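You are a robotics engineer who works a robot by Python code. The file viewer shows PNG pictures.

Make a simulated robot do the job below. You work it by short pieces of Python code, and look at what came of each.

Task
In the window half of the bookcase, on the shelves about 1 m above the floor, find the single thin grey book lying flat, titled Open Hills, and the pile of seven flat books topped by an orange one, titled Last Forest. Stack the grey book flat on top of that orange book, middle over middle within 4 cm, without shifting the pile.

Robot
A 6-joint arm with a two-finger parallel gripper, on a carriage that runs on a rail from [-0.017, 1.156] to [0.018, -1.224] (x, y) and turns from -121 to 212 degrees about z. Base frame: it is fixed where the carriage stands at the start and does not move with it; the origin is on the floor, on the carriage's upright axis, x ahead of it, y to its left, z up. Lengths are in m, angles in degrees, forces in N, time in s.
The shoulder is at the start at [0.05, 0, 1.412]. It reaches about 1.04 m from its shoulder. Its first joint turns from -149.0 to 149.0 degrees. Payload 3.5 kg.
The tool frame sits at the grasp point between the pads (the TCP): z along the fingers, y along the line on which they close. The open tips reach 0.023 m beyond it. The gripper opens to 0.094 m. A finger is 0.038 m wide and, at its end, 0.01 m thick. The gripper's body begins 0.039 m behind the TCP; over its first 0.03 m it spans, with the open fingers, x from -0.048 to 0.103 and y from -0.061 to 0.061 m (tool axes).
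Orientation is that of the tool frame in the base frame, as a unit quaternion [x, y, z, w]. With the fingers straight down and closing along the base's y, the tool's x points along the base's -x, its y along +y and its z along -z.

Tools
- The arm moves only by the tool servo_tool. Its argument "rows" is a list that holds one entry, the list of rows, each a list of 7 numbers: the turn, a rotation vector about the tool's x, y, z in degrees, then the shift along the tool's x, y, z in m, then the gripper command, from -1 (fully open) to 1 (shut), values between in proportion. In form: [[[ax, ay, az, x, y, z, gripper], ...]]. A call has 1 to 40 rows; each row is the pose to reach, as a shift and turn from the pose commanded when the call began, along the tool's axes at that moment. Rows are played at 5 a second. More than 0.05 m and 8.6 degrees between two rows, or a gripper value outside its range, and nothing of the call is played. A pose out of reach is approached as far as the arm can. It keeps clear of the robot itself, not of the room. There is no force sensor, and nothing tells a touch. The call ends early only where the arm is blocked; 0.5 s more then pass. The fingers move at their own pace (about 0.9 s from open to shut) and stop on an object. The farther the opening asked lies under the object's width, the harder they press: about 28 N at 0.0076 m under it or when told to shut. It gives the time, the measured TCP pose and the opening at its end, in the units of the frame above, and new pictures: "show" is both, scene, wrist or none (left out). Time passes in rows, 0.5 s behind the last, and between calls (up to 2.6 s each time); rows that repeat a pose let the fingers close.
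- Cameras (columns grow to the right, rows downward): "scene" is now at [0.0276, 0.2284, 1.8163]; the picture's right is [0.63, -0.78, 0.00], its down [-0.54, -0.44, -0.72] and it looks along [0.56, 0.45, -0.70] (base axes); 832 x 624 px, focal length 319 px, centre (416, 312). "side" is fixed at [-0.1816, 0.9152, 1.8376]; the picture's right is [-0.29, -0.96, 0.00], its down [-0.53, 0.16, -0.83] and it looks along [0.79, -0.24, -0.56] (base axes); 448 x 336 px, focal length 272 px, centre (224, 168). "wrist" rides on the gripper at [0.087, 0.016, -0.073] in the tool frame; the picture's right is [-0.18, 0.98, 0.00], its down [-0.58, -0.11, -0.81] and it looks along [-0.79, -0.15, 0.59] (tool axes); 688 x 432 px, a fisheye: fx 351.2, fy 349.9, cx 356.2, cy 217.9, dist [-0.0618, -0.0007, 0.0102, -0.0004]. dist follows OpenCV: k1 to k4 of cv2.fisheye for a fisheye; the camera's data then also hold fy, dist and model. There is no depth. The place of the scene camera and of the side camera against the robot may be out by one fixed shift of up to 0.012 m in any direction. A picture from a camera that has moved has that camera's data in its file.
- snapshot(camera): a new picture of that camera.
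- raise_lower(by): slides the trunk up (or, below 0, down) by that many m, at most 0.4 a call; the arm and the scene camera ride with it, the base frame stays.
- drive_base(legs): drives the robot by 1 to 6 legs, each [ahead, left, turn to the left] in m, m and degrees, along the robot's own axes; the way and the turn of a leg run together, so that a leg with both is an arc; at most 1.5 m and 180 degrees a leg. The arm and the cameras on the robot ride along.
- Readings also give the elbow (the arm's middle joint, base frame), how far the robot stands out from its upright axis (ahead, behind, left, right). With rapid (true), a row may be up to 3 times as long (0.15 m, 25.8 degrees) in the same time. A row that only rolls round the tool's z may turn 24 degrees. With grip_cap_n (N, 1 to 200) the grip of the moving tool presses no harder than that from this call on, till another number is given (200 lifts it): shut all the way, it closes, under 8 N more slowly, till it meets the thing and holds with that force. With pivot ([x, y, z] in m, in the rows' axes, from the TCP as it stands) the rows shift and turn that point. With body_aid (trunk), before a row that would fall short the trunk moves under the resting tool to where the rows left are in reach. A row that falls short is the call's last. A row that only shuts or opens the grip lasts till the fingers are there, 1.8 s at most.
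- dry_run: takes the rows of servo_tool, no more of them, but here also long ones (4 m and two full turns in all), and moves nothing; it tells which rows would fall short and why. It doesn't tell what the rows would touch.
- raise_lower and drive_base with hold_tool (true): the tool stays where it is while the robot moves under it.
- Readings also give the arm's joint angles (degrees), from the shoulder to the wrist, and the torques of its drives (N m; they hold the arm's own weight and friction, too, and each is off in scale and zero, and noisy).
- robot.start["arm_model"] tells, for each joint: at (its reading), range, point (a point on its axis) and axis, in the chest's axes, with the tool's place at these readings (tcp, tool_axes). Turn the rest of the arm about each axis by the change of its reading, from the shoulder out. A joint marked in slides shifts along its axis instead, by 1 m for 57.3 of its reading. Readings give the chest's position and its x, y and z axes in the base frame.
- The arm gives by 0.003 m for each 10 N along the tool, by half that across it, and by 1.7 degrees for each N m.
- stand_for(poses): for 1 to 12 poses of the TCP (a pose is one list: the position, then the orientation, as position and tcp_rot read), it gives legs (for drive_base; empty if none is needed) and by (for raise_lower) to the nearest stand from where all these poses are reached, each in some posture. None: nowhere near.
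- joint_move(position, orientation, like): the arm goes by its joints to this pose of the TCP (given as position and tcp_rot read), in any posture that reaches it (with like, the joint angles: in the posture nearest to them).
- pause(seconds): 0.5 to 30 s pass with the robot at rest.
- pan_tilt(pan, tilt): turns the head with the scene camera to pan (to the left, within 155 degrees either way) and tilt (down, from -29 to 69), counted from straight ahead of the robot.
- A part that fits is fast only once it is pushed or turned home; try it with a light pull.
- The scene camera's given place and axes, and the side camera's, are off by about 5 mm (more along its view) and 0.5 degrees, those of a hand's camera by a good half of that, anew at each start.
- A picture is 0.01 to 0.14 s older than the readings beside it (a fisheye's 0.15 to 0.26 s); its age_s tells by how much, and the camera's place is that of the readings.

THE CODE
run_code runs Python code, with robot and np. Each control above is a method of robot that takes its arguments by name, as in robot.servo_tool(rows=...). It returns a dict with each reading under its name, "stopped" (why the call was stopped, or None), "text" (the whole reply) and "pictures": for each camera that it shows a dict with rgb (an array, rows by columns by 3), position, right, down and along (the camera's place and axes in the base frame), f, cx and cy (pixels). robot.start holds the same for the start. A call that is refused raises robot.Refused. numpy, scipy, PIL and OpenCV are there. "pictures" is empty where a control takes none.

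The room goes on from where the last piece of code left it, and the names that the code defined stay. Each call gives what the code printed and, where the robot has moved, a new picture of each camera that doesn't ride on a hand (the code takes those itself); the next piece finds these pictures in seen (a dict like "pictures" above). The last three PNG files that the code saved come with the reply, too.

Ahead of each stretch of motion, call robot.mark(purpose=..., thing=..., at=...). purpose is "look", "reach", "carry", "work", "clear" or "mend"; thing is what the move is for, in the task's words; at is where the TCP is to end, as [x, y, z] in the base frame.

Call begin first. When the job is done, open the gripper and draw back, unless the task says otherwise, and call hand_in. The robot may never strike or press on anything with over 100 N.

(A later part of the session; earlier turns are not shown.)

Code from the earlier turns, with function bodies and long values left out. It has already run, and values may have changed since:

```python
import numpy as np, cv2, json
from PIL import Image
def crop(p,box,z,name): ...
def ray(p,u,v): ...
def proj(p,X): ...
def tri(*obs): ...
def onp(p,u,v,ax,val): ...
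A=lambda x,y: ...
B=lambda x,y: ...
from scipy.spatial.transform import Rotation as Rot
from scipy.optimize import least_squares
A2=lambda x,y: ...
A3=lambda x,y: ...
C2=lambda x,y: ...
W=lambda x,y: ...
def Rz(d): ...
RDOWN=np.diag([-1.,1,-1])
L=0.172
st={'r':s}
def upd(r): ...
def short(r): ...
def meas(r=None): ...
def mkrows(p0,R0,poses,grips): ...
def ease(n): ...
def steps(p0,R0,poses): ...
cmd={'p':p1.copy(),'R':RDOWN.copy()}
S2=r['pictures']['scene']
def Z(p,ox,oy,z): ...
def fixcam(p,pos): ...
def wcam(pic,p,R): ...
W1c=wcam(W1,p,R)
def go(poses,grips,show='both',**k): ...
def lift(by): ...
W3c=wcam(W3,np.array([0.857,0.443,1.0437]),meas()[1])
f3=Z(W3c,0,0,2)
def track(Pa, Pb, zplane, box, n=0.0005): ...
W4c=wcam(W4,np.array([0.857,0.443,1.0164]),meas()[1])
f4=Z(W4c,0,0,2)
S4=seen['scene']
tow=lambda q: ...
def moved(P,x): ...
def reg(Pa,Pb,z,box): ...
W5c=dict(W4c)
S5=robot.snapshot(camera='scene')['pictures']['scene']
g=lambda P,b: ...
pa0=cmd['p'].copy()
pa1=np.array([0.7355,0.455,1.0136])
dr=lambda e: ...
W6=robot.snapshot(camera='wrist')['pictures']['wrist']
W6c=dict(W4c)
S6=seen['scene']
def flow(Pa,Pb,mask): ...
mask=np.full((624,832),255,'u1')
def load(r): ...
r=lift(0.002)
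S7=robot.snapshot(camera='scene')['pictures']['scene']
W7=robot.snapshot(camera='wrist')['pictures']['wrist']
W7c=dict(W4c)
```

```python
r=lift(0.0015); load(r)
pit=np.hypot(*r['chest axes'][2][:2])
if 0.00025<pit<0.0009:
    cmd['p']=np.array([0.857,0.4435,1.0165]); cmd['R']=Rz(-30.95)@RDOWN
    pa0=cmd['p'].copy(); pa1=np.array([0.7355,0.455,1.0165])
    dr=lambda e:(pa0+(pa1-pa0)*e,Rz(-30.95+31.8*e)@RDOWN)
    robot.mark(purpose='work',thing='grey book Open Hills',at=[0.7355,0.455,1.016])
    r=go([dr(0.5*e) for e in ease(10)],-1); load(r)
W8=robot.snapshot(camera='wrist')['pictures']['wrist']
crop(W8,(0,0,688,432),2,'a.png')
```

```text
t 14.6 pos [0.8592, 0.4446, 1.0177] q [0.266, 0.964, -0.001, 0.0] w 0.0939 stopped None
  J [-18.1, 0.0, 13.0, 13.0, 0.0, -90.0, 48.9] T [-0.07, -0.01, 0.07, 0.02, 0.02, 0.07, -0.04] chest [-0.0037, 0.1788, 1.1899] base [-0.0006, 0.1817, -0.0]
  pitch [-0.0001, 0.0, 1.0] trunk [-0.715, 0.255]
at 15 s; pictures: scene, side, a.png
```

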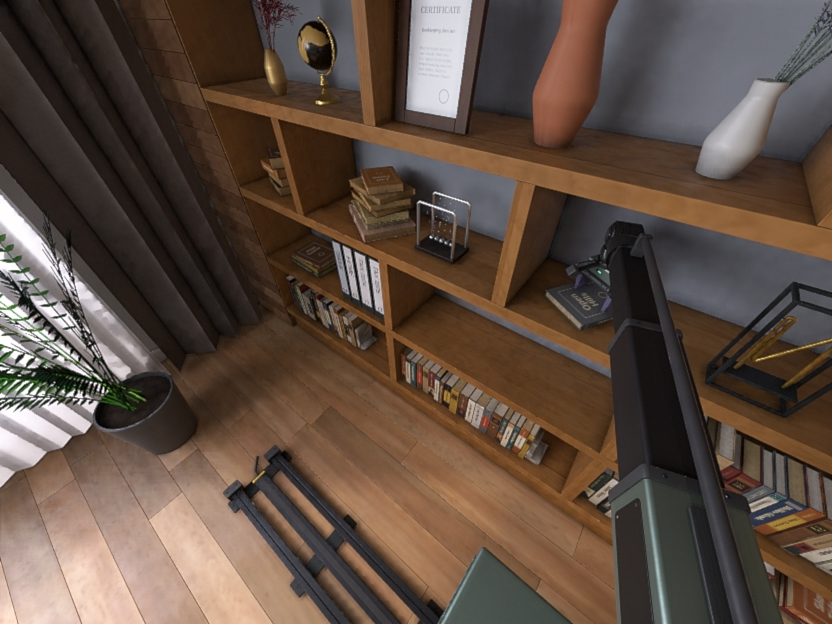

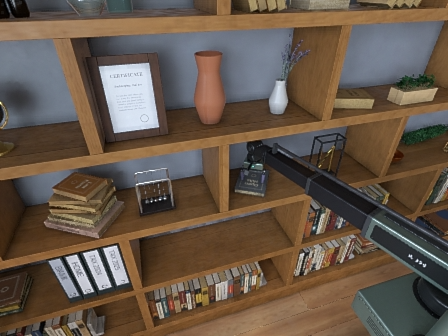

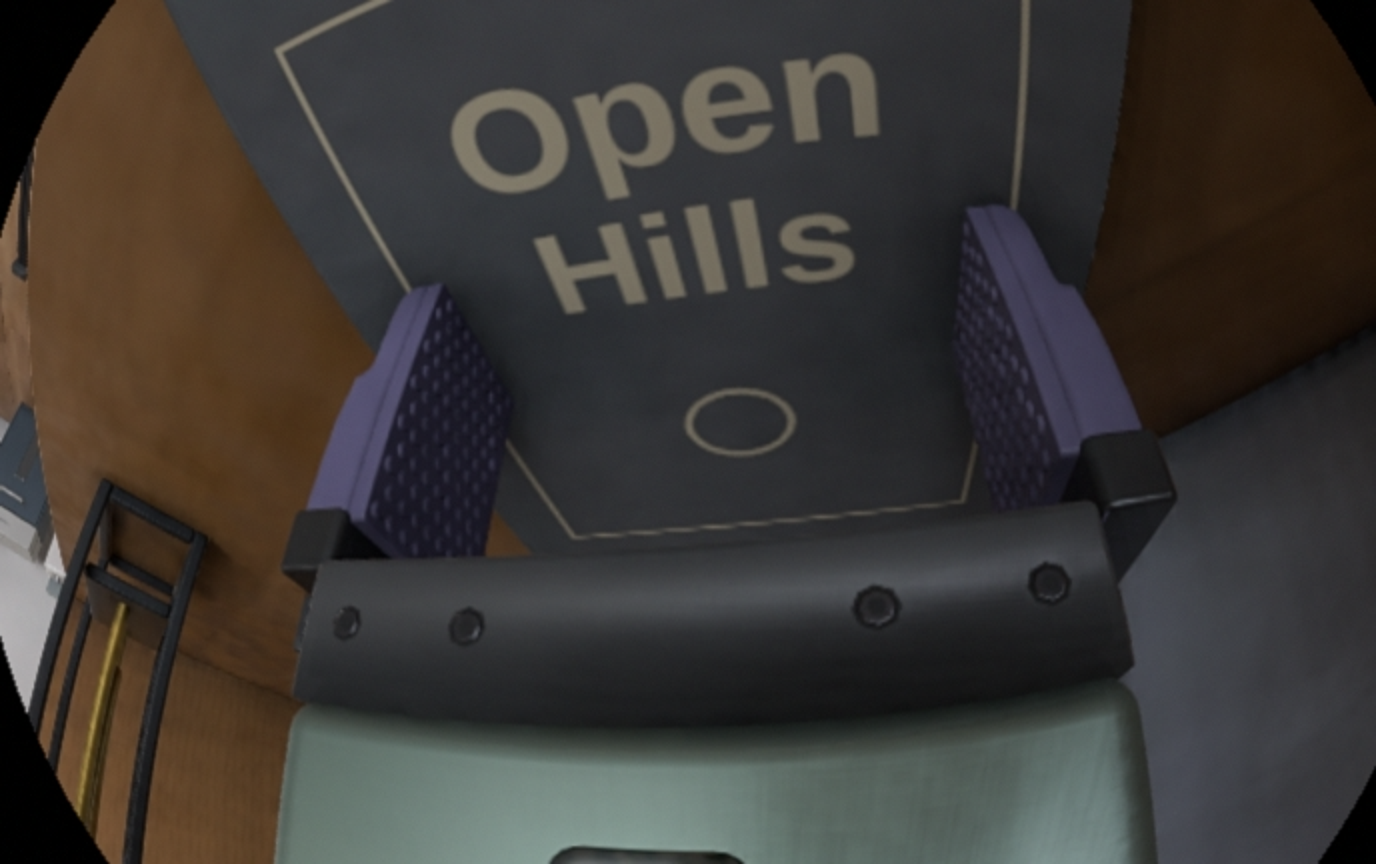

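```python
W8c=dict(W4c); W8c['rgb']=W8['rgb']
for n,P in [('4',W4c),('5',W5c),('6',W6c),('8',W8c)]: print(n,reg(W7c,P,0.9935,(0.76,0.97,0.33,0.55)))
S8=seen['scene']; print(S8['position'],S8['along'],S8['right'])
def sreg(Pa,Pb):
    u,v=flow(Pa,Pb,mask)
    da=np.array([ray(S4,*x)[1] for x in u])
    dep=np.array([min((0.8-0.03)/d[0] if d[0]>0 else 9,-1.59/d[2] if d[2]<0 else 9) for d in da])
    Xs=S4['position']+da*dep[:,None]
    o=least_squares(lambda x:np.concatenate([proj(moved(S4,x),X)-y for X,y in zip(Xs,v)]),np.zeros(6),loss='soft_l1',f_scale=0.1)
    return (o.x[:3]*1000).round(2),(o.x[3:]*1000).round(2)
for n,P in [('4',S4),('5',S5),('6',S6),('7',S7)]: print(n,sreg(S8,P))
print(st['r']['text'])
```

```text
4 (186, array([-0.0001, -0.0002,  0.0001]), array([ 0.06, -0.02,  0.08]))
5 (172, array([-0.0001, -0.0003, -0.    ]), array([ 0.05, -0.05,  0.06]))
6 (250, array([0., 0., 0.]), array([-0.  ,  0.01, -0.  ]))
8 (121, array([0.0025, 0.0009, 0.0004]), array([-0.11,  0.53, -0.51]))
[0.0248 0.4075 1.5935] [ 0.5604  0.4503 -0.6951] [ 0.6264 -0.7795  0.    ]
4 (array([-0.77, -0.32, -1.19]), array([-0.11, -0.5 , -0.01]))
5 (array([-3.61, -1.63, -3.1 ]), array([ 0.35, -2.52,  0.99]))
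6 (array([-3.54, -1.6 , -3.02]), array([ 0.31, -2.45,  1.11]))
7 (array([-2.21, -0.88, -2.14]), array([ 0.08, -1.51,  0.44]))
time: 14.6
position: [0.8592, 0.4446, 1.0177]
tcp_rot: [0.266, 0.964, -0.001, 0.0]
width: 0.0939
joint angles: [-18.1, 0.0, 13.0, 13.0, 0.0, -90.0, 48.9]
joint torques: [-0.07, -0.01, 0.07, 0.02, 0.02, 0.07, -0.04]
elbow: [0.7635, 0.412, 1.1908]
trunk travel left (down, up): [-0.715, 0.255]
robot x, y, heading: [-0.0006, 0.1817, -0.0]
stands out: [0.911, 0.287, 1.188, 1.615]
chest position: [-0.0037, 0.1788, 1.1899]
chest axes: [[1.0, 0.0, 0.0001], [0.0, 1.0, 0.0], [-0.0001, 0.0, 1.0]]
head pan, tilt: [38.8, 44.0]
at 15 s; pictures: none, as the robot has not moved
```

```python
robot.mark(purpose='work',thing='grey book Open Hills',at=[0.7355,0.455,1.016])
r=lift(-0.0013); load(r)
pit=np.hypot(*r['chest axes'][2][:2])
S9=robot.snapshot(camera='scene')['pictures']['scene']; print(sreg(S8,S9))
if 0.00025<pit<0.0010:
    cmd['p']=np.array([0.859,0.4445,1.0165]); cmd['R']=Rz(-30.9)@RDOWN
    pa0=cmd['p'].copy(); pa1=np.array([0.7375,0.455,1.0165])
    dr=lambda e:(pa0+(pa1-pa0)*e,Rz(-30.9+31.8*e)@RDOWN)
    r=go([dr(0.5*e) for e in ease(10)],-1); load(r)
W9=robot.snapshot(camera='wrist')['pictures']['wrist']
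crop(W9,(0,0,688,432),2,'a.png')
```

```text
t 15.1 pos [0.859, 0.443, 1.0167] q [0.266, 0.964, -0.001, 0.0] w 0.0939 stopped None
  J [-18.1, 0.0, 13.0, 13.0, 0.0, -90.0, 48.9] T [0.19, -0.02, 0.04, 0.01, 0.09, -0.12, -0.02] chest [-0.0032, 0.1794, 1.1907] base [-0.0006, 0.1816, -0.0]
  pitch [-0.0002, -0.0001, 1.0] trunk [-0.713, 0.257]
(array([-0.37,  0.11, -0.81]), array([-0.32, -0.17,  0.04]))
at 15 s; pictures: scene, side, a.png
```

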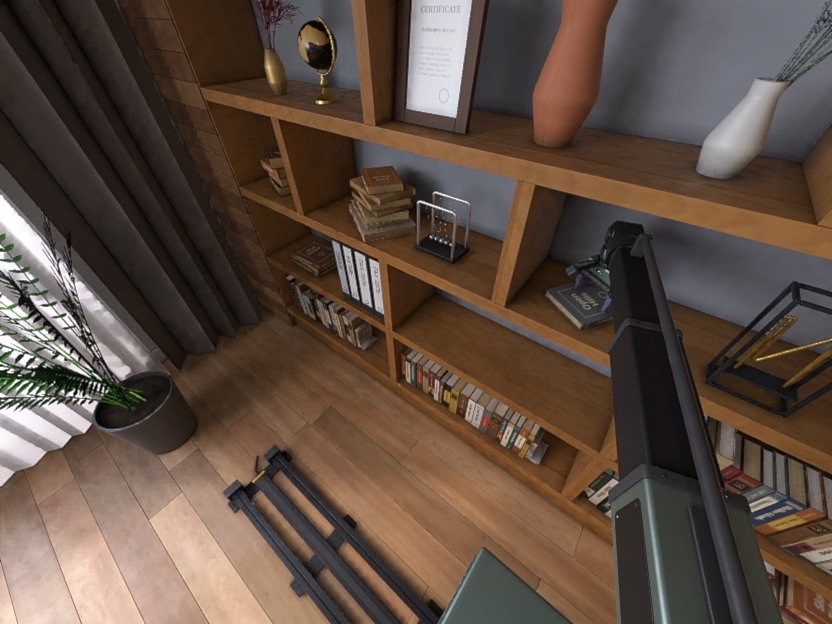

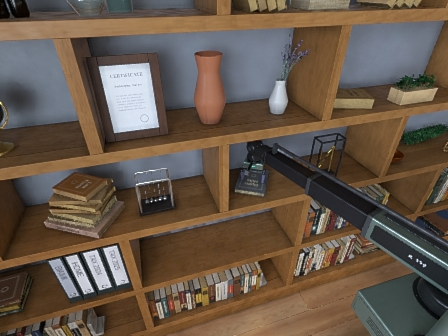

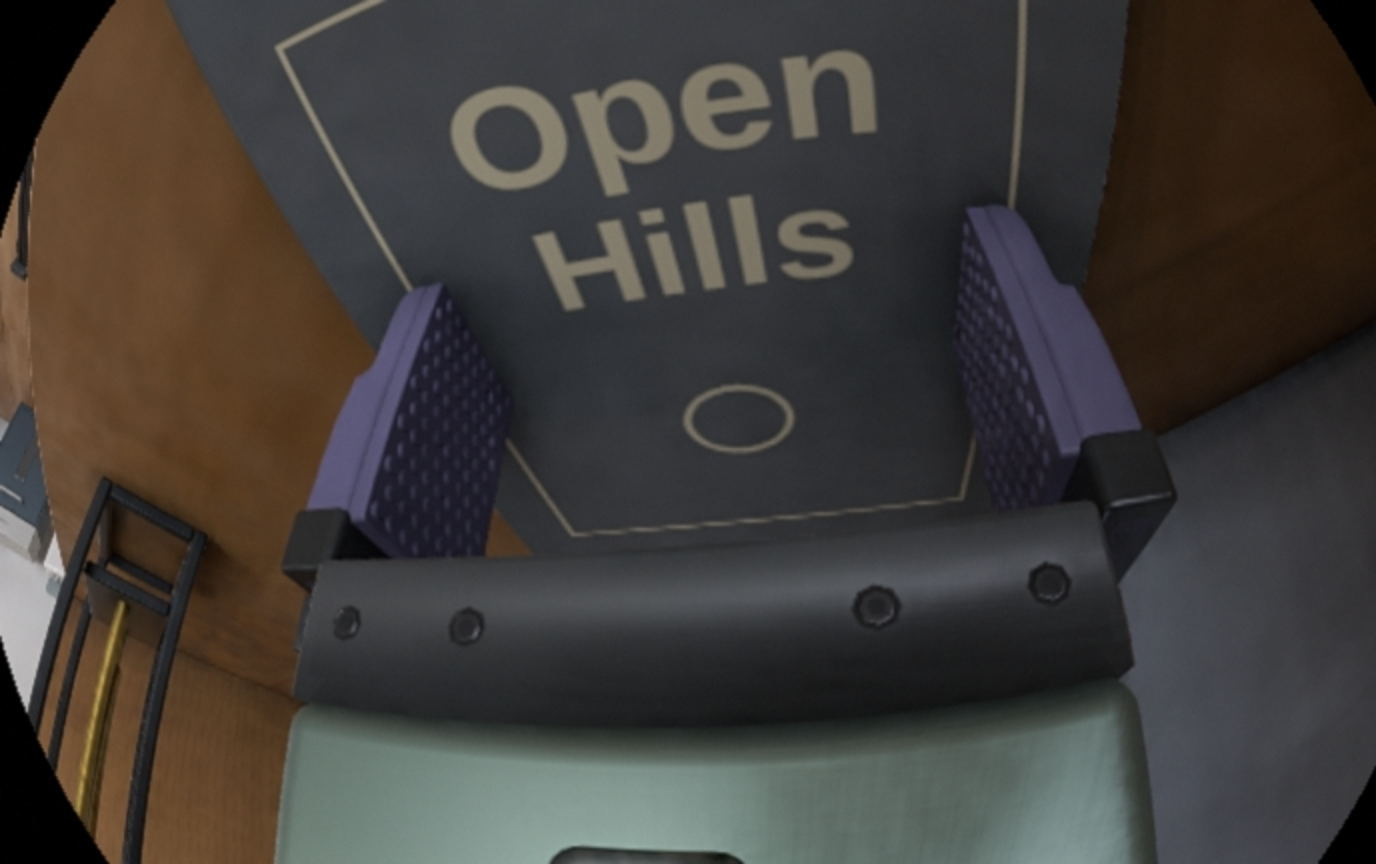

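```python
for i in range(2):
    S9=robot.snapshot(camera='scene')['pictures']['scene']; print(sreg(S8,S9),S9['position'],S9['along'],S9['right'])
W9=robot.snapshot(camera='wrist')['pictures']['wrist']; W9c=dict(W4c); W9c['rgb']=W9['rgb']
print(reg(W7c,W9c,0.9935,(0.76,0.97,0.33,0.55)))
```

```text
(array([-0.37,  0.1 , -0.81]), array([-0.32, -0.17,  0.03])) [0.0246 0.4074 1.5925] [ 0.5604  0.4503 -0.6951] [ 6.264e-01 -7.795e-01  1.000e-04]
(array([-0.36,  0.11, -0.81]), array([-0.32, -0.17,  0.03])) [0.0246 0.4074 1.5925] [ 0.5604  0.4503 -0.6951] [ 6.264e-01 -7.795e-01  1.000e-04]
(115, array([0.0033, 0.0011, 0.0011]), array([-0.28,  0.81, -0.45]))
at 15 s; pictures: none, as the robot has not moved
```

```python
r=lift(-0.0006); load(r)
pit=np.hypot(*r['chest axes'][2][:2])
if 0.0003<pit<0.0011:
    cmd['p']=np.array([0.859,0.444,1.0165]); cmd['R']=Rz(-30.9)@RDOWN
    pa0=cmd['p'].copy(); pa1=np.array([0.7385,0.455,1.0165])
    dr=lambda e:(pa0+(pa1-pa0)*e,Rz(-30.9+31.8*e)@RDOWN)
    r=go([dr(0.5*e) for e in ease(10)],-1); load(r)
W10=robot.snapshot(camera='wrist')['pictures']['wrist']
crop(W10,(0,0,688,432),2,'a.png')
```

```text
t 15.6 pos [0.859, 0.443, 1.0166] q [0.266, 0.964, -0.001, -0.001] w 0.0939 stopped None
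  J [-18.1, 0.0, 13.0, 13.0, 0.0, -90.0, 48.9] T [-0.11, -0.03, -3.09, -2.97, 0.03, -0.33, -0.01] chest [-0.0033, 0.1791, 1.1876] base [-0.0006, 0.1816, -0.0]
  pitch [-0.0008, -0.0003, 1.0] trunk [-0.713, 0.257]
steps (np.float64(0.008954076445954725), np.float64(2.353200000000003))
every row is in reach
t 16.8 pos [0.8525, 0.4431, 1.0165] q [0.248, 0.969, 0.001, 0.0] w 0.0935 stopped stopped in row 4: the arm was blocked; the commanded pose is now the measured one
  J [-18.2, 0.0, 12.8, 12.8, 0.0, -90.1, 46.9] T [-1.83, -0.01, 0.05, 0.25, 0.4, 0.09, 0.04] chest [-0.0035, 0.1788, 1.1874] base [-0.0006, 0.1816, -0.0]
  pitch [-0.001, -0.0005, 1.0] trunk [-0.713, 0.257]
at 17 s; pictures: scene, side, a.png
```

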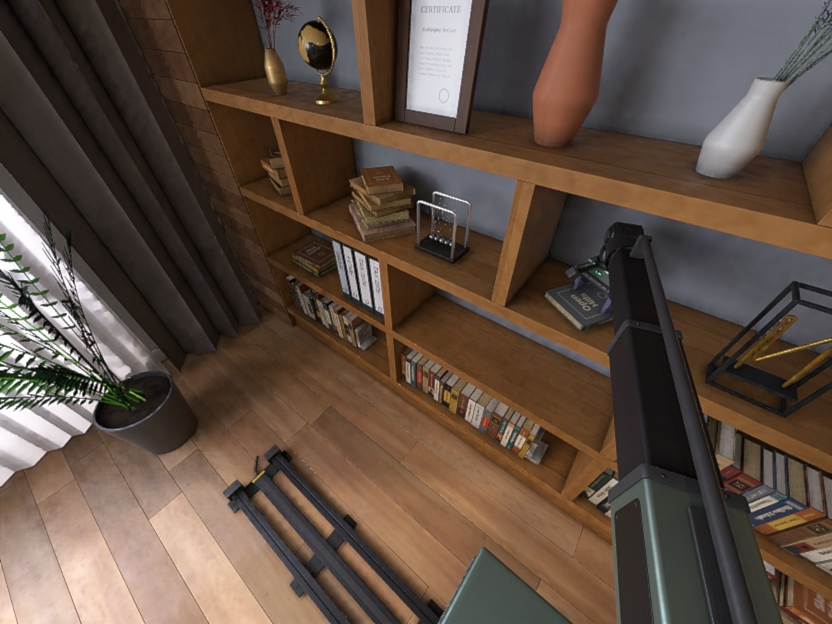

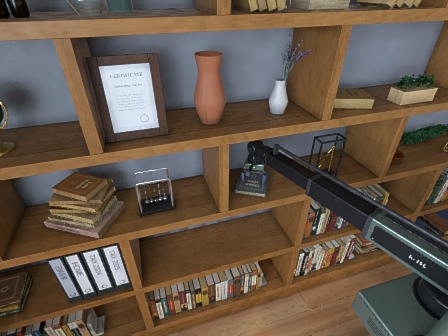

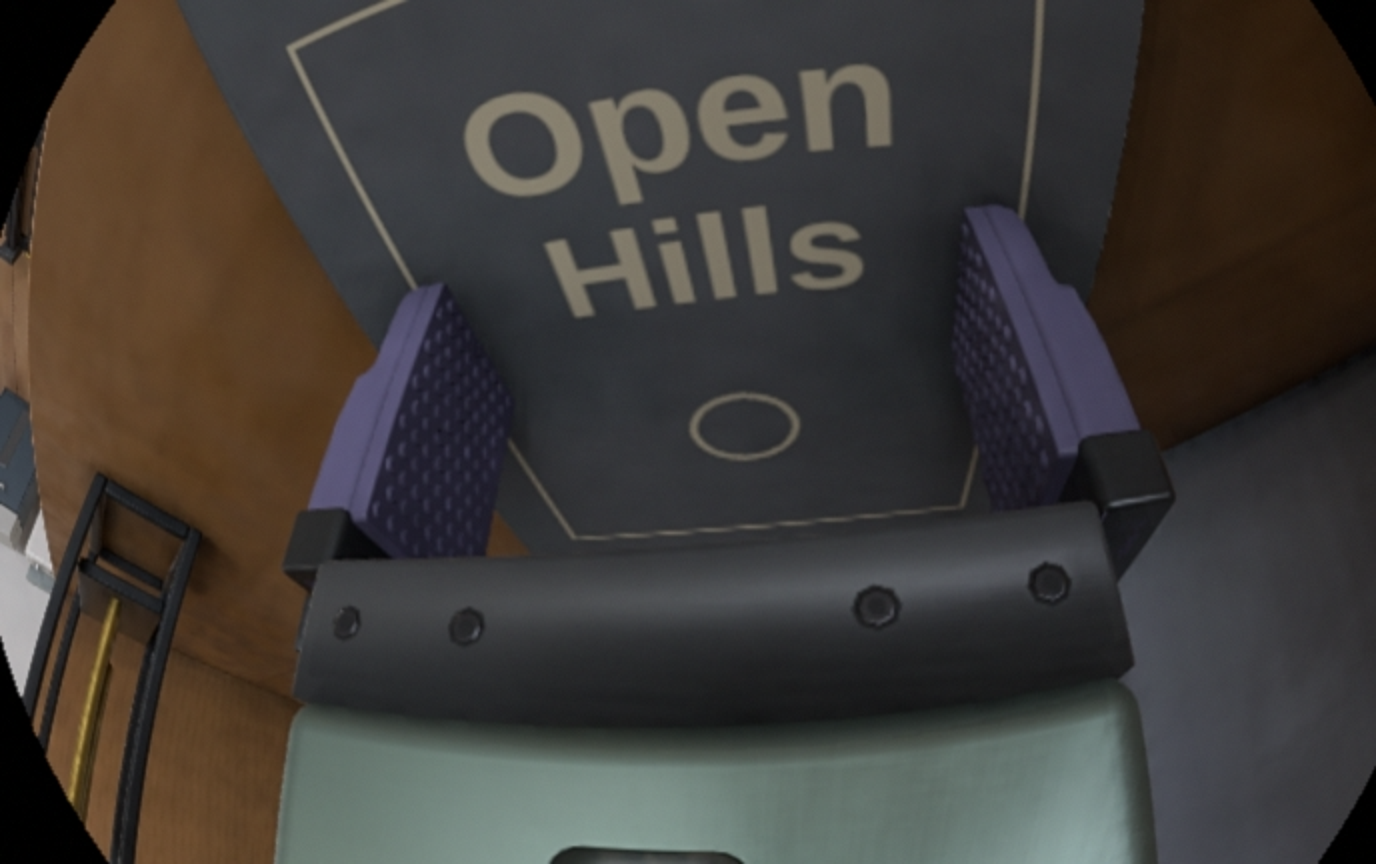

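```python
robot.mark(purpose='mend',thing='grey book Open Hills',at=[0.8525,0.443,1.028])
r=lift(0.013); load(r)
```

```text
t 17.5 pos [0.8535, 0.4451, 1.0292] q [0.249, 0.969, 0.0, 0.0] w 0.0941 stopped None
  J [-18.2, 0.0, 12.8, 12.8, 0.0, -89.9, 47.0] T [-0.01, -0.06, -0.53, -0.32, 0.03, 0.01, 0.01] chest [-0.0033, 0.1784, 1.2006] base [-0.0006, 0.1817, -0.0]
  pitch [0.0002, 0.0, 1.0] trunk [-0.726, 0.244]
at 18 s; pictures: scene, side
```

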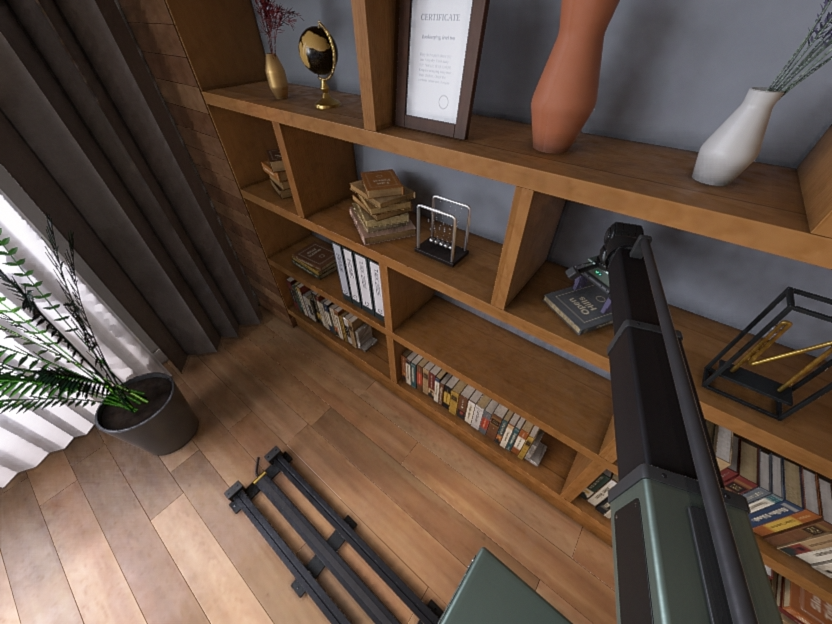

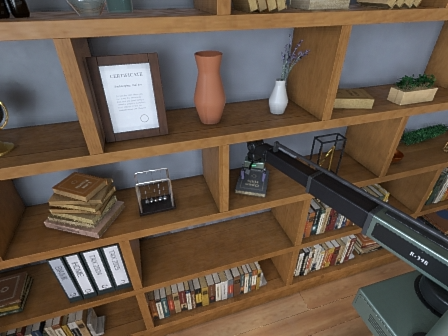

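```python
W11=robot.snapshot(camera='wrist')['pictures']['wrist']
p11,R11=meas()
print(p11,W11['position']-R11@np.array([0.0883,0.0168,-0.0747]))
W11c=wcam(W11,p11,R11)
crop(W11,(0,0,688,432),2,'a.png')
ZB=0.9937; ZS=0.9702
ia,ib=track(W11c,W3c,ZB,(0.70,1.05,0.25,0.65))
Image.fromarray(np.hstack([ia,ib])).save('b.png')
f1=Z(W1c,0,0,2)
print('wall W1',[onp(*f1(*q),2,ZS) for q in [(500,490),(650,476),(860,453),(965,441)]])
print('wall W3',[onp(*f3(*q),2,ZS) for q in [(840,527),(1140,386),(1250,330),(1370,265)]])
print('wall W4',[onp(*f4(*q),2,ZS) for q in [(1165,440),(1270,385),(1370,330)]])
```

```text
[0.8535 0.4451 1.0292] [0.8539619  0.44271196 1.0298    ]
wall W1 [array([1.016 , 0.1641, 0.9702]), array([1.0165, 0.3145, 0.9702]), array([1.0149, 0.5013, 0.9702]), array([1.0147, 0.596 , 0.9702])]
wall W3 [array([1.023 , 0.3696, 0.9702]), array([1.0172, 0.5111, 0.9702]), array([1.0171, 0.5633, 0.9702]), array([1.0178, 0.6292, 0.9702])]
wall W4 [array([1.0131, 0.5119, 0.9702]), array([1.0117, 0.5582, 0.9702]), array([1.0121, 0.608 , 0.9702])]
at 18 s; pictures: a.png, b.png
```

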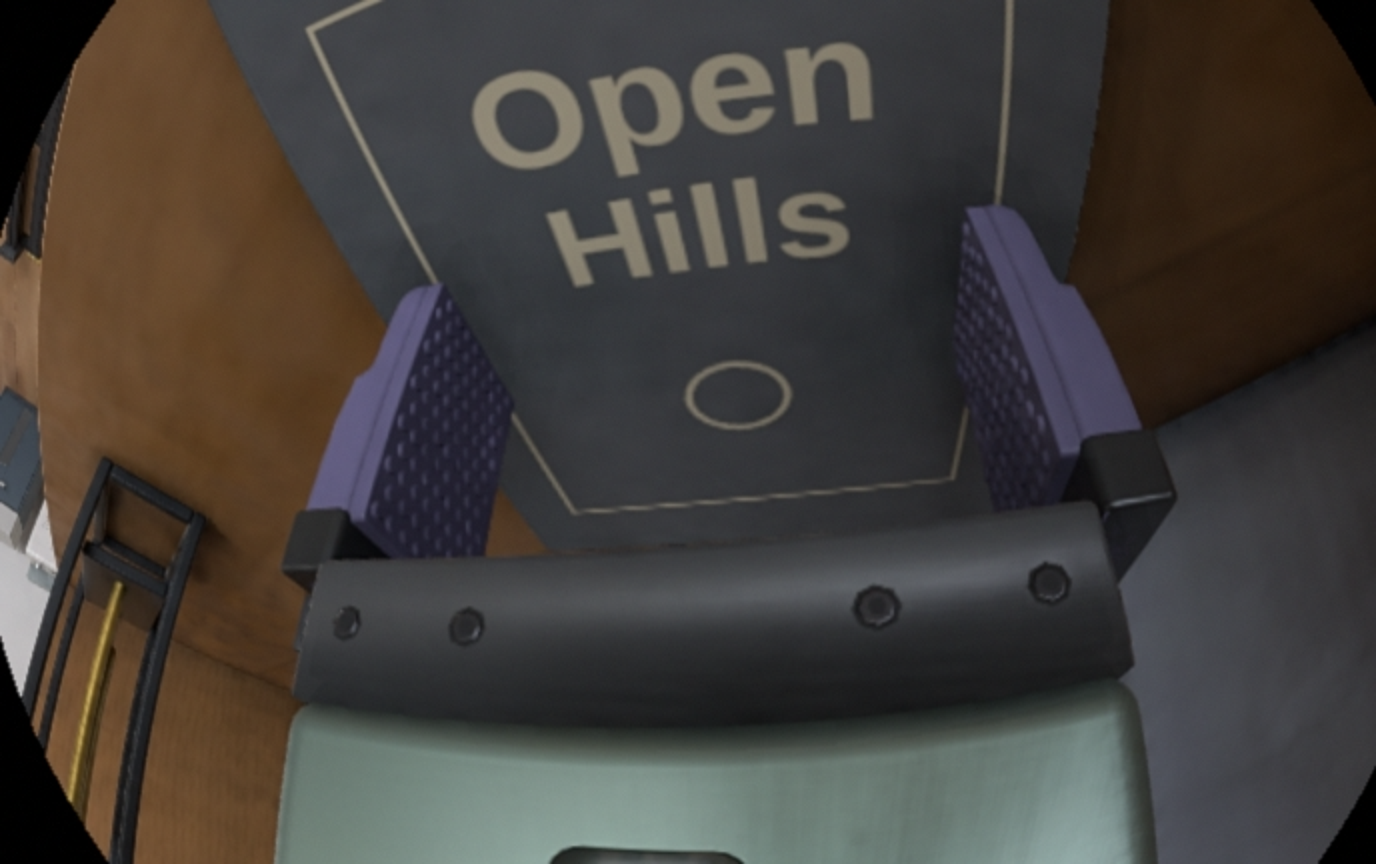

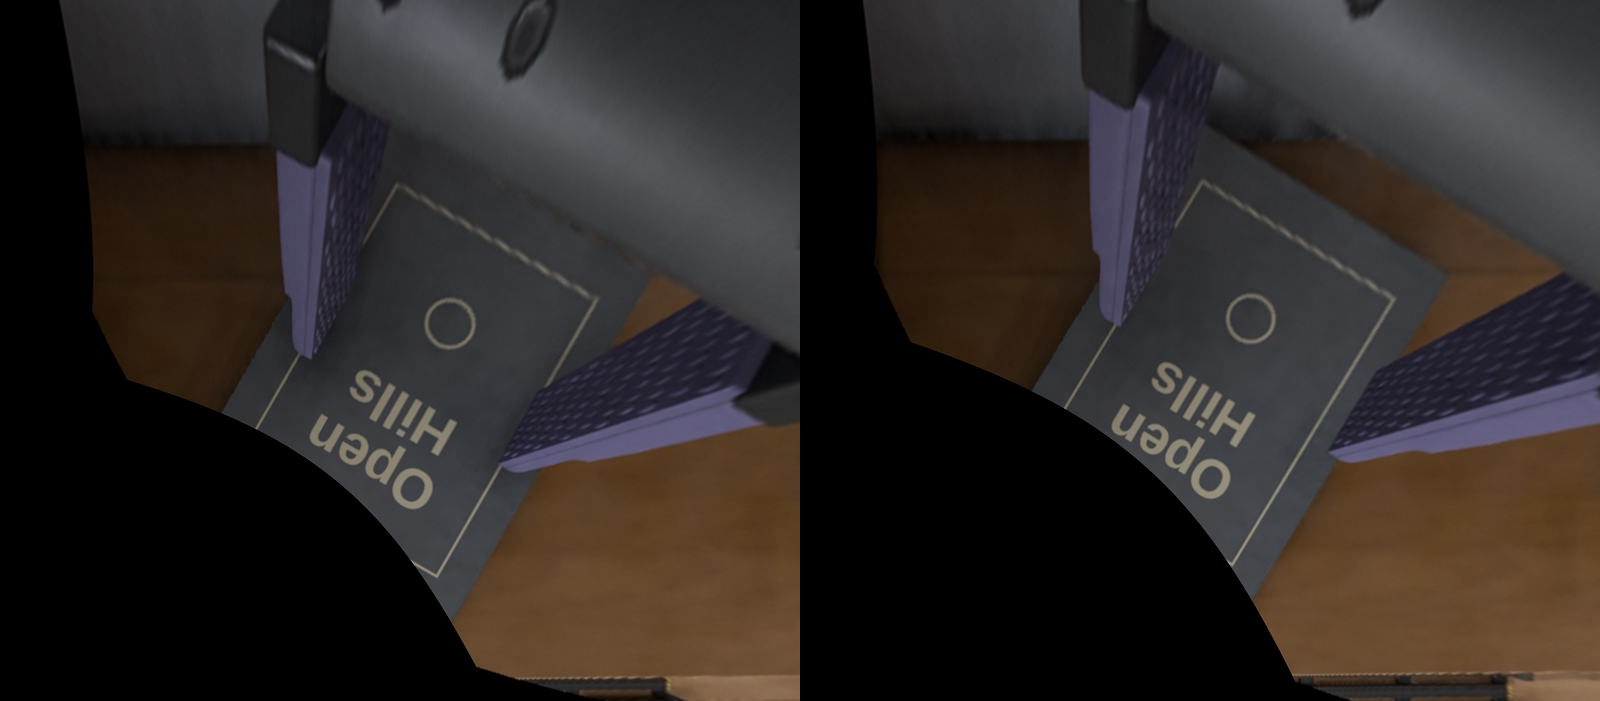

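```python
def Ry(d): return Rot.from_euler('y',d,degrees=True).as_matrix()
def Rx(d): return Rot.from_euler('x',d,degrees=True).as_matrix()
def trap(n,a=0.22):
    t=np.linspace(0,1,2001); v=np.minimum(1,np.minimum(t,1-t)/a); s_=np.cumsum(v); s_/=s_[-1]
    return np.interp(np.arange(1,n+1)/n,t,s_)
def gpts(w):
    F=[(x,sg*(w/2+t),z) for x in(-.019,.019) for sg in(-1,1) for t,z in((0,.023),(.0095,.023),(.0125,0.001),(.0145,-.026),(.0145,-.036))]
    Bd=[(x,y,z) for x in(-.048,.048) for y in(-.061,.061) for z in(-.039,-.11)]
    C=[(x,y,z) for x in(.06,.105) for y in(-.005,.04) for z in(-.055,-.1)]
    return [np.array(a) for a in (F,Bd,C)]
def fromW(wp,R): return (wp+L*R[:,2],R)
cmd['p']=np.array([0.8537,0.444,1.0295]); cmd['R']=Rz(-28.8)@RDOWN
w0=cmd['p']-L*cmd['R'][:,2]
RH=Ry(-32)@Rz(90)@RDOWN
w1=np.array([0.971,0.395,0])-L*RH[:,2]; w1[2]=w0[2]
n=19; E=trap(n)
sm=lambda e:e*e*(3-2*e)
poses=[fromW(w0+(w1-w0)*e,Ry(-32*sm(e))@Rz(-28.8+118.8*e)@RDOWN) for e in E]
grips=[min(1,-1+2*(i+1)/6) for i in range(n)]
print(steps(cmd['p'],cmd['R'],poses))
for i,(p,R) in enumerate(poses):
    w=0.094*(1-np.clip((i-2)/6,0,1))
    P=[p+q@R.T for q in gpts(w)]
    print(i,p.round(3),'minz',[round(q[:,2].min(),3) for q in P],'maxx',[round(q[:,0].max(),3) for q in P])
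print(robot.dry_run(rows=[mkrows(cmd['p'],cmd['R'],poses,grips)])['text'])
```

```text
(np.float64(0.011882836422860883), np.float64(8.642958661823927))
0 [0.854 0.444 1.03 ] minz [np.float64(1.006), np.float64(1.068), np.float64(1.084)] maxx [np.float64(0.899), np.float64(0.925), np.float64(0.82)]
1 [0.855 0.442 1.03 ] minz [np.float64(1.006), np.float64(1.068), np.float64(1.084)] maxx [np.float64(0.898), np.float64(0.924), np.float64(0.817)]
2 [0.857 0.44  1.03 ] minz [np.float64(1.006), np.float64(1.068), np.float64(1.084)] maxx [np.float64(0.896), np.float64(0.923), np.float64(0.814)]
3 [0.861 0.438 1.03 ] minz [np.float64(1.006), np.float64(1.067), np.float64(1.082)] maxx [np.float64(0.892), np.float64(0.921), np.float64(0.811)]
4 [0.869 0.434 1.03 ] minz [np.float64(1.006), np.float64(1.066), np.float64(1.079)] maxx [np.float64(0.893), np.float64(0.92), np.float64(0.81)]
5 [0.877 0.431 1.03 ] minz [np.float64(1.005), np.float64(1.064), np.float64(1.075)] maxx [np.float64(0.9), np.float64(0.924), np.float64(0.812)]
6 [0.887 0.428 1.031] minz [np.float64(1.005), np.float64(1.062), np.float64(1.07)] maxx [np.float64(0.913), np.float64(0.939), np.float64(0.822)]
7 [0.898 0.424 1.033] minz [np.float64(1.006), np.float64(1.058), np.float64(1.065)] maxx [np.float64(0.925), np.float64(0.954), np.float64(0.833)]
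8 [0.909 0.421 1.035] minz [np.float64(1.007), np.float64(1.055), np.float64(1.06)] maxx [np.float64(0.935), np.float64(0.967), np.float64(0.845)]
9 [0.92  0.418 1.038] minz [np.float64(1.009), np.float64(1.052), np.float64(1.057)] maxx [np.float64(0.947), np.float64(0.979), np.float64(0.859)]
10 [0.931 0.415 1.041] minz [np.float64(1.012), np.float64(1.05), np.float64(1.055)] maxx [np.float64(0.958), np.float64(0.988), np.float64(0.873)]
11 [0.941 0.411 1.044] minz [np.float64(1.015), np.float64(1.048), np.float64(1.055)] maxx [np.float64(0.968), np.float64(0.996), np.float64(0.887)]
12 [0.95  0.408 1.048] minz [np.float64(1.019), np.float64(1.048), np.float64(1.057)] maxx [np.float64(0.976), np.float64(1.001), np.float64(0.901)]
13 [0.958 0.405 1.051] minz [np.float64(1.023), np.float64(1.049), np.float64(1.061)] maxx [np.float64(0.983), np.float64(1.005), np.float64(0.914)]
14 [0.964 0.401 1.053] minz [np.float64(1.026), np.float64(1.051), np.float64(1.067)] maxx [np.float64(0.988), np.float64(1.006), np.float64(0.926)]
15 [0.968 0.399 1.055] minz [np.float64(1.029), np.float64(1.053), np.float64(1.073)] maxx [np.float64(0.99), np.float64(1.005), np.float64(0.936)]
16 [0.97  0.397 1.055] minz [np.float64(1.03), np.float64(1.055), np.float64(1.077)] maxx [np.float64(0.991), np.float64(1.004), np.float64(0.942)]
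17 [0.971 0.395 1.056] minz [np.float64(1.031), np.float64(1.056), np.float64(1.08)] maxx [np.float64(0.991), np.float64(1.003), np.float64(0.945)]
18 [0.971 0.395 1.056] minz [np.float64(1.031), np.float64(1.056), np.float64(1.081)] maxx [np.float64(0.991), np.float64(1.002), np.float64(0.946)]
every row is in reach
at 18 s; pictures: scene, side
```

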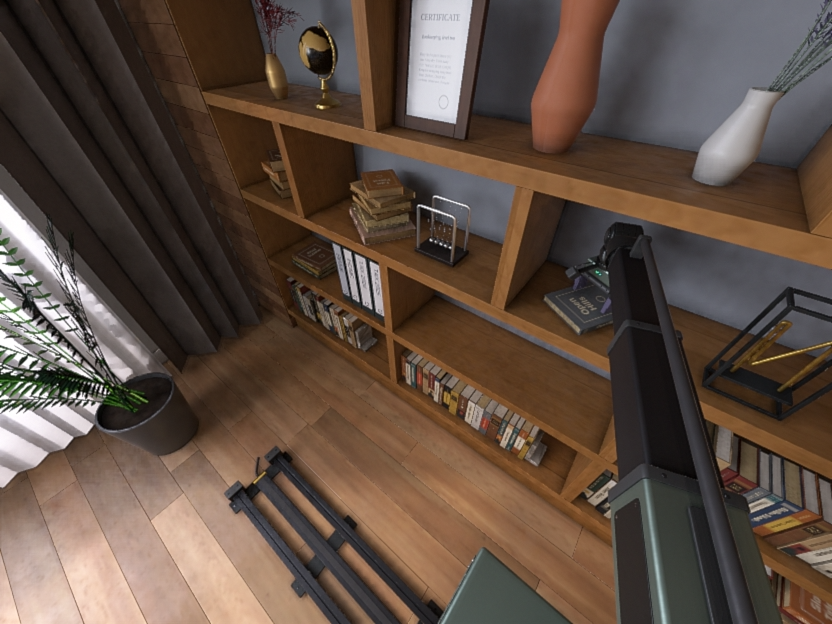

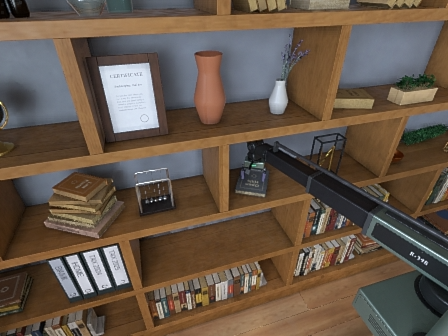

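```python
n=20; E=trap(n)
poses=[fromW(w0+(w1-w0)*np.array([sm(e**3),e,0]),Ry(-32*sm(e))@Rz(-28.8+118.8*e)@RDOWN) for e in E]
grips=[min(1,-1+2*(i+1)/6) for i in range(n)]
print(max((p+np.vstack(gpts(0.0))@R.T)[:,0].max() for p,R in poses))
robot.mark(purpose='reach',thing='grey book Open Hills',at=[0.971,0.395,1.003])
r=go(poses,grips); load(r)
W12=robot.snapshot(camera='wrist')['pictures']['wrist']
crop(W12,(0,0,688,432),2,'a.png')
```

```text
1.0042374739537268
steps (np.float64(0.011283920496276169), np.float64(8.206450429510019))
every row is in reach
t 21.7 pos [0.9706, 0.3941, 1.0561] q [-0.68, 0.68, -0.194, 0.195] w 0.0 stopped None
  J [-14.6, 0.0, 13.2, 13.2, -8.9, -59.2, -72.9] T [-0.49, 0.0, 0.15, 0.09, -0.08, 0.54, -0.04] chest [-0.0036, 0.1782, 1.2008] base [-0.0006, 0.1816, -0.0]
  pitch [-0.0001, -0.0001, 1.0] trunk [-0.726, 0.244]
at 22 s; pictures: scene, side, a.png
```

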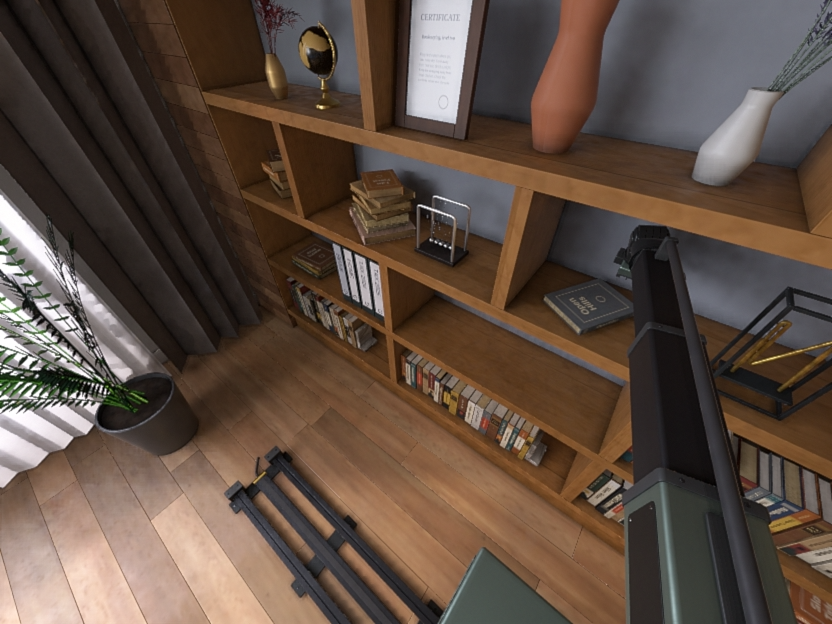

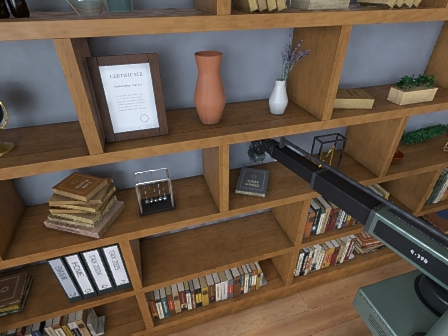

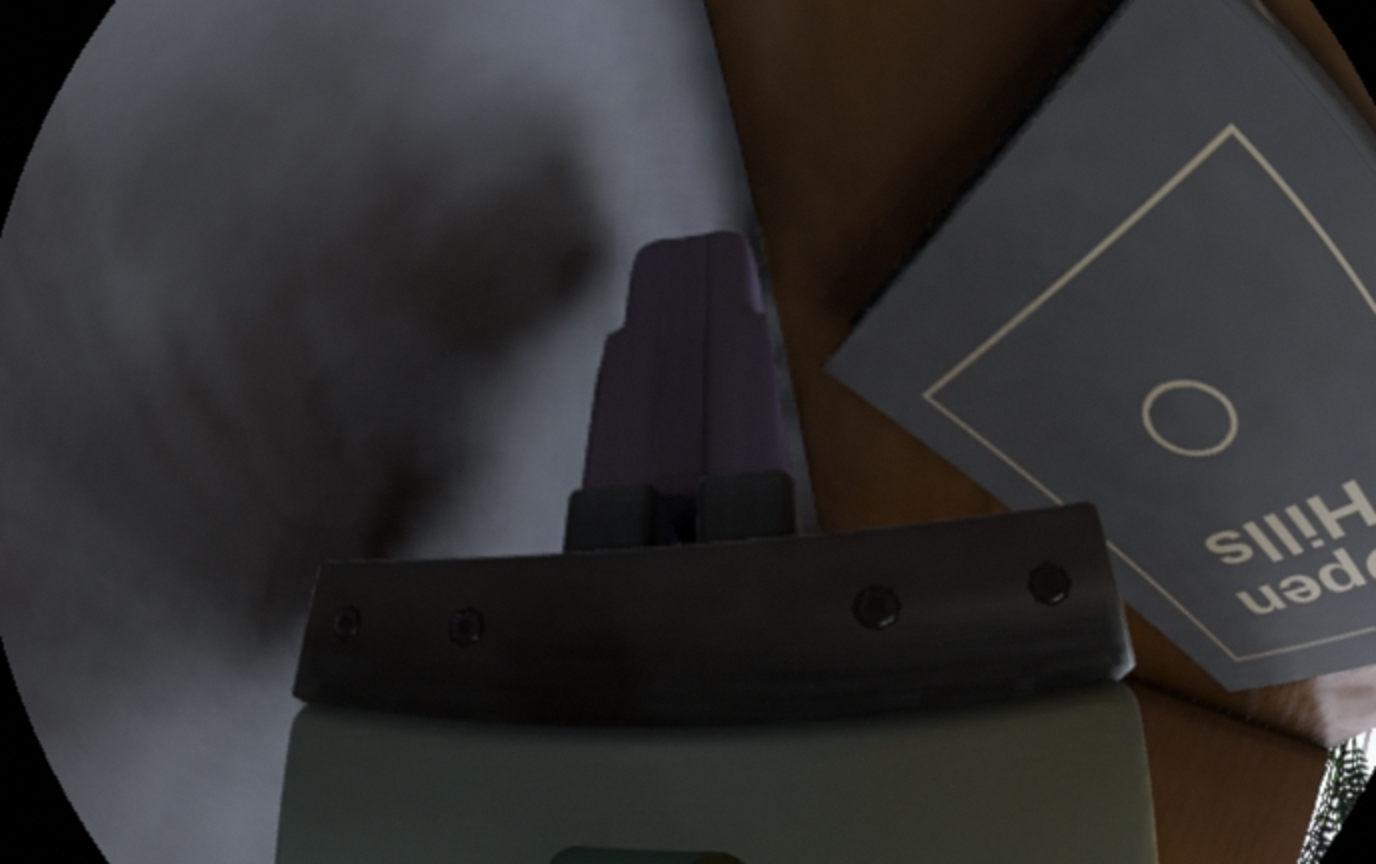

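```python
p12,R12=meas(); W12c=wcam(W12,p12,R12); f12=Z(W12c,0,0,2); f11=Z(W11c,0,0,2)
print('frame',[onp(*f12(*q),2,ZB) for q in [(1231,127),(925,396),(1236,659),(1189,418)]])
print('frame11',[onp(*f11(*q),2,ZB) for q in [(576,513),(953,478),(738,395)]])
print(tri(f12(1231,127),f11(576,513)),tri(f12(925,396),f11(953,478)),tri(f12(1189,418),f11(738,395)))
e0,e1=onp(*f12(824,368),2,ZB),onp(*f12(1126,3),2,ZB); print('back edge',e0,e1,'FL',onp(*f12(1230,692),2,ZB))
print('wall',[onp(*f12(*q),2,ZS) for q in [(706,2),(752,200),(818,528)]])
F=p12+gpts(0)[0]@R12.T
for by in (-0.052,):
    G_=F+[0,0,by]; print(G_[G_[:,2]<1.012].round(4))
    u=(e0-e1)/np.linalg.norm(e0-e1); nrm=np.array([u[1],-u[0],0]); print(nrm,[(round((g_-e0)@nrm,4),round(g_[2],4)) for g_ in G_[G_[:,2]<1.012]])
```

```text
frame [array([0.8993, 0.3537, 0.9937]), array([0.9542, 0.4532, 0.9937]), array([0.8159, 0.5289, 0.9937]), array([0.8863, 0.4256, 0.9937])]
frame11 [array([0.9009, 0.3517, 0.9937]), array([0.9576, 0.4515, 0.9937]), array([0.8876, 0.4252, 0.9937])]
(array([0.8996, 0.3533, 0.9948]), [0.0001, 0.0001]) (array([0.9542, 0.4522, 0.9952]), [0.0006, 0.0006]) (array([0.8867, 0.4255, 0.9942]), [0.0004, 0.0004])
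back edge [0.985  0.4561 0.9937] [0.9204 0.3375 0.9937] FL [0.8017 0.5574 0.9937]
wall [array([1.0176, 0.3573, 0.9702]), array([1.0162, 0.4205, 0.9702]), array([1.0099, 0.6117, 0.9702])]
[[0.9828 0.4131 0.9846]
 [0.9908 0.4131 0.9896]
 [0.9817 0.4131 1.0099]
 [0.9828 0.4131 0.9846]
 [0.9747 0.4131 0.9796]
 [0.9605 0.4131 0.9967]
 [0.9828 0.3751 0.9846]
 [0.9908 0.3751 0.9896]
 [0.9817 0.3751 1.0098]
 [0.9828 0.3751 0.9846]
 [0.9747 0.3751 0.9795]
 [0.9605 0.3751 0.9966]]
[ 0.8781784  -0.47833326  0.        ] [(np.float64(0.0186), np.float64(0.9846)), (np.float64(0.0257), np.float64(0.9896)), (np.float64(0.0177), np.float64(1.0099)), (np.float64(0.0186), np.float64(0.9846)), (np.float64(0.0115), np.float64(0.9796)), (np.float64(-0.0009), np.float64(0.9967)), (np.float64(0.0368), np.float64(0.9846)), (np.float64(0.0439), np.float64(0.9896)), (np.float64(0.0359), np.float64(1.0098)), (np.float64(0.0368), np.float64(0.9846)), (np.float64(0.0297), np.float64(0.9795)), (np.float64(0.0173), np.float64(0.9966))]
at 22 s; pictures: none, as the robot has not moved
```

```python
robot.mark(purpose='reach',thing='grey book Open Hills',at=[0.971,0.395,1.005])
r=lift(-0.051); load(r)
if r['stopped'] is None and np.hypot(*r['chest axes'][2][:2])<0.0005:
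    p0=cmd['p'].copy(); d=0.121*np.array([np.cos(np.radians(164.5)),np.sin(np.radians(164.5)),0])
    robot.mark(purpose='work',thing='grey book Open Hills',at=(p0+d).round(3).tolist())
    r=go([(p0+d*e,RH) for e in trap(13,0.3)],1); load(r)
W13=robot.snapshot(camera='wrist')['pictures']['wrist']
crop(W13,(0,0,688,432),2,'a.png')
```

```text
t 22.9 pos [0.9701, 0.3945, 1.0031] q [-0.68, 0.68, -0.194, 0.195] w 0.0 stopped None
  J [-14.6, 0.0, 13.2, 13.2, -9.0, -59.3, -72.8] T [-0.05, -0.01, 0.38, 0.11, -0.14, 0.48, -0.03] chest [-0.0029, 0.1788, 1.1507] base [-0.0006, 0.1816, -0.0]
  pitch [-0.0001, 0.0, 1.0] trunk [-0.675, 0.295]
steps (np.float64(0.013296703296703348), np.float64(0.0))
every row is in reach
t 25.8 pos [0.8541, 0.4262, 1.0032] q [-0.679, 0.681, -0.195, 0.195] w 0.0 stopped None
  J [-19.1, 0.0, 10.2, 10.2, -11.6, -60.0, -67.5] T [-1.14, 0.01, -2.52, -2.53, 0.09, 0.01, -0.09] chest [-0.0029, 0.1787, 1.1508] base [-0.0006, 0.1816, -0.0]
  pitch [-0.0001, -0.0001, 1.0] trunk [-0.675, 0.295]
at 26 s; pictures: scene, side, a.png
```

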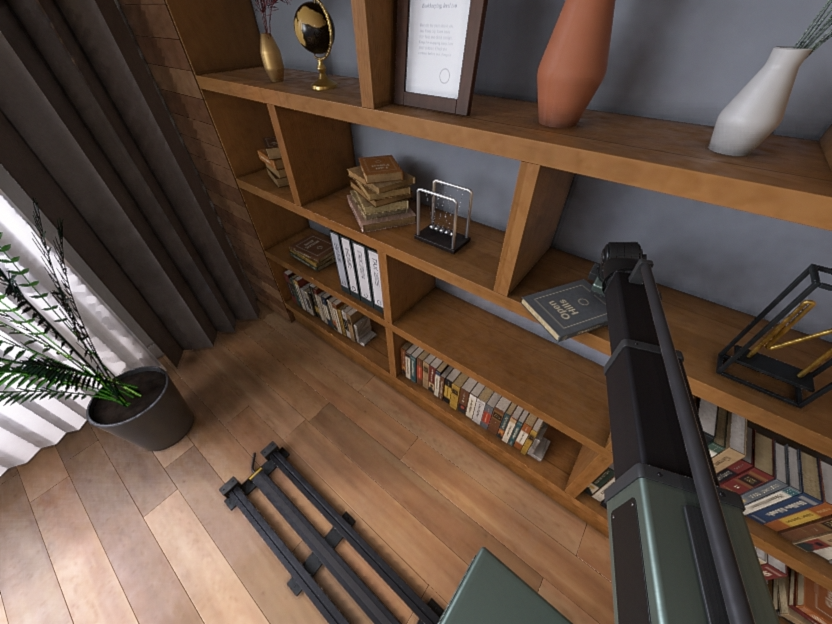

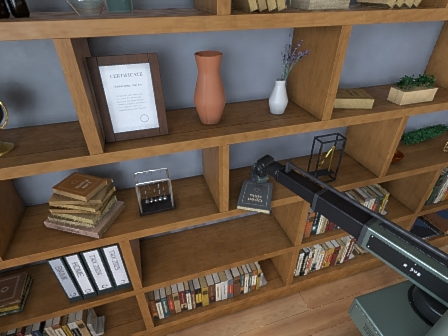

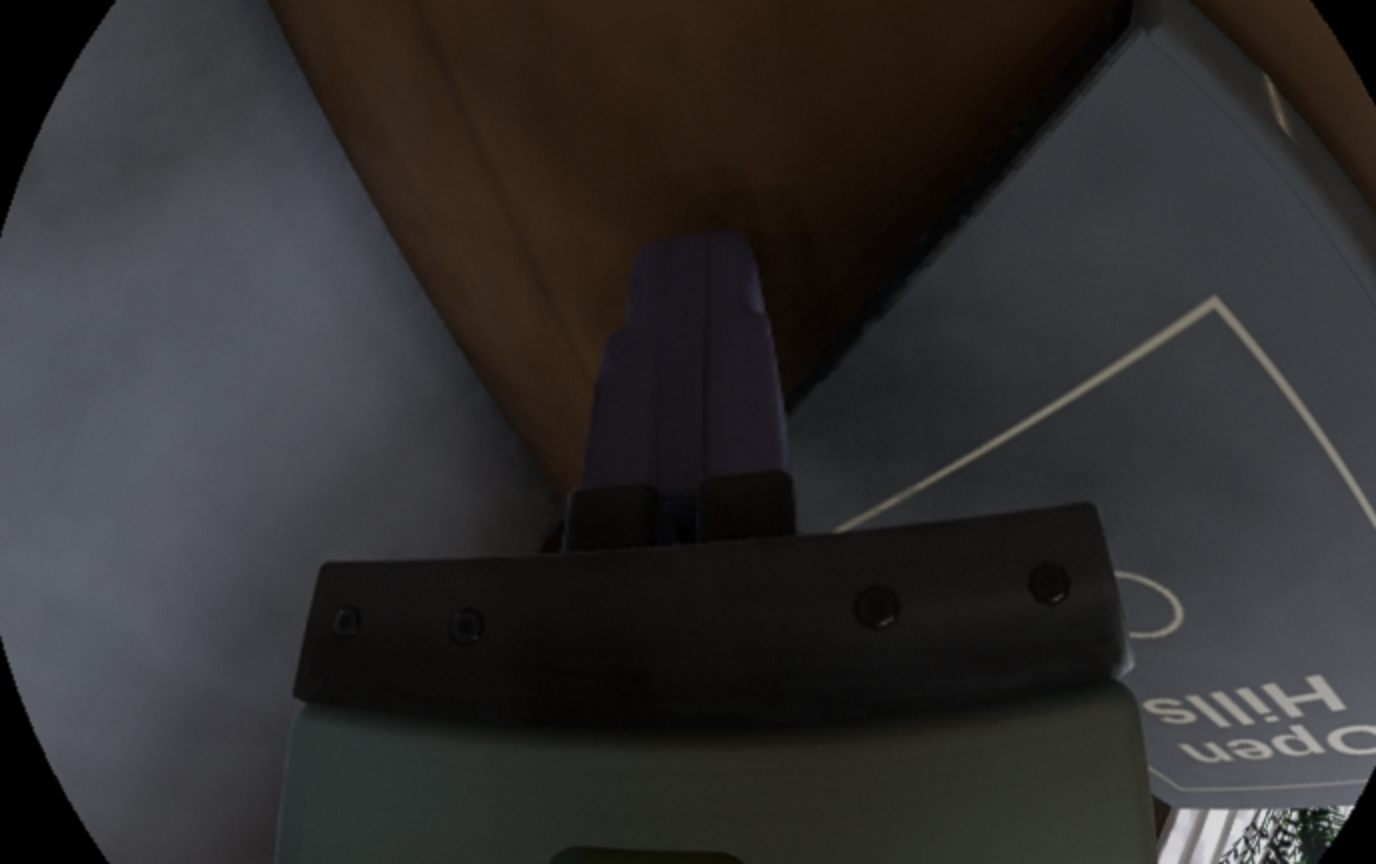

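```python
p13,R13=meas(); W13c=wcam(W13,np.array([0.854,0.4265,1.0045]),R13); f13=Z(W13c,0,0,2)
S13=seen['scene']; SD13=seen['side']
q=[onp(*f13(*q),2,ZB) for q in [(1215,298),(835,532),(1375,525),(1182,790),(1146,28)]]; print(q)
print('yaw',np.degrees(np.arctan2(*(q[1]-q[0])[[1,0]]))-90,np.degrees(np.arctan2(*(q[0]-q[2])[[1,0]])),'centre',(q[0]+q[3])/2,np.linalg.norm(q[0]-q[3]))
crop(S13,(490,250,650,370),7,'a.png'); crop(SD13,(210,150,310,230),10,'b.png')
crop(S13,(320,130,480,260),7,'c.png')
```

```text
[array([0.7875, 0.3847, 0.9937]), array([0.8391, 0.4754, 0.9937]), array([0.7482, 0.408 , 0.9937]), array([0.7056, 0.5632, 0.9937]), array([0.8007, 0.3577, 0.9937])]
yaw -29.63591524833123 -30.662655357571108 centre [0.74655 0.47395 0.9937 ] 0.19639210778440158
at 26 s; pictures: a.png, b.png, c.png
```

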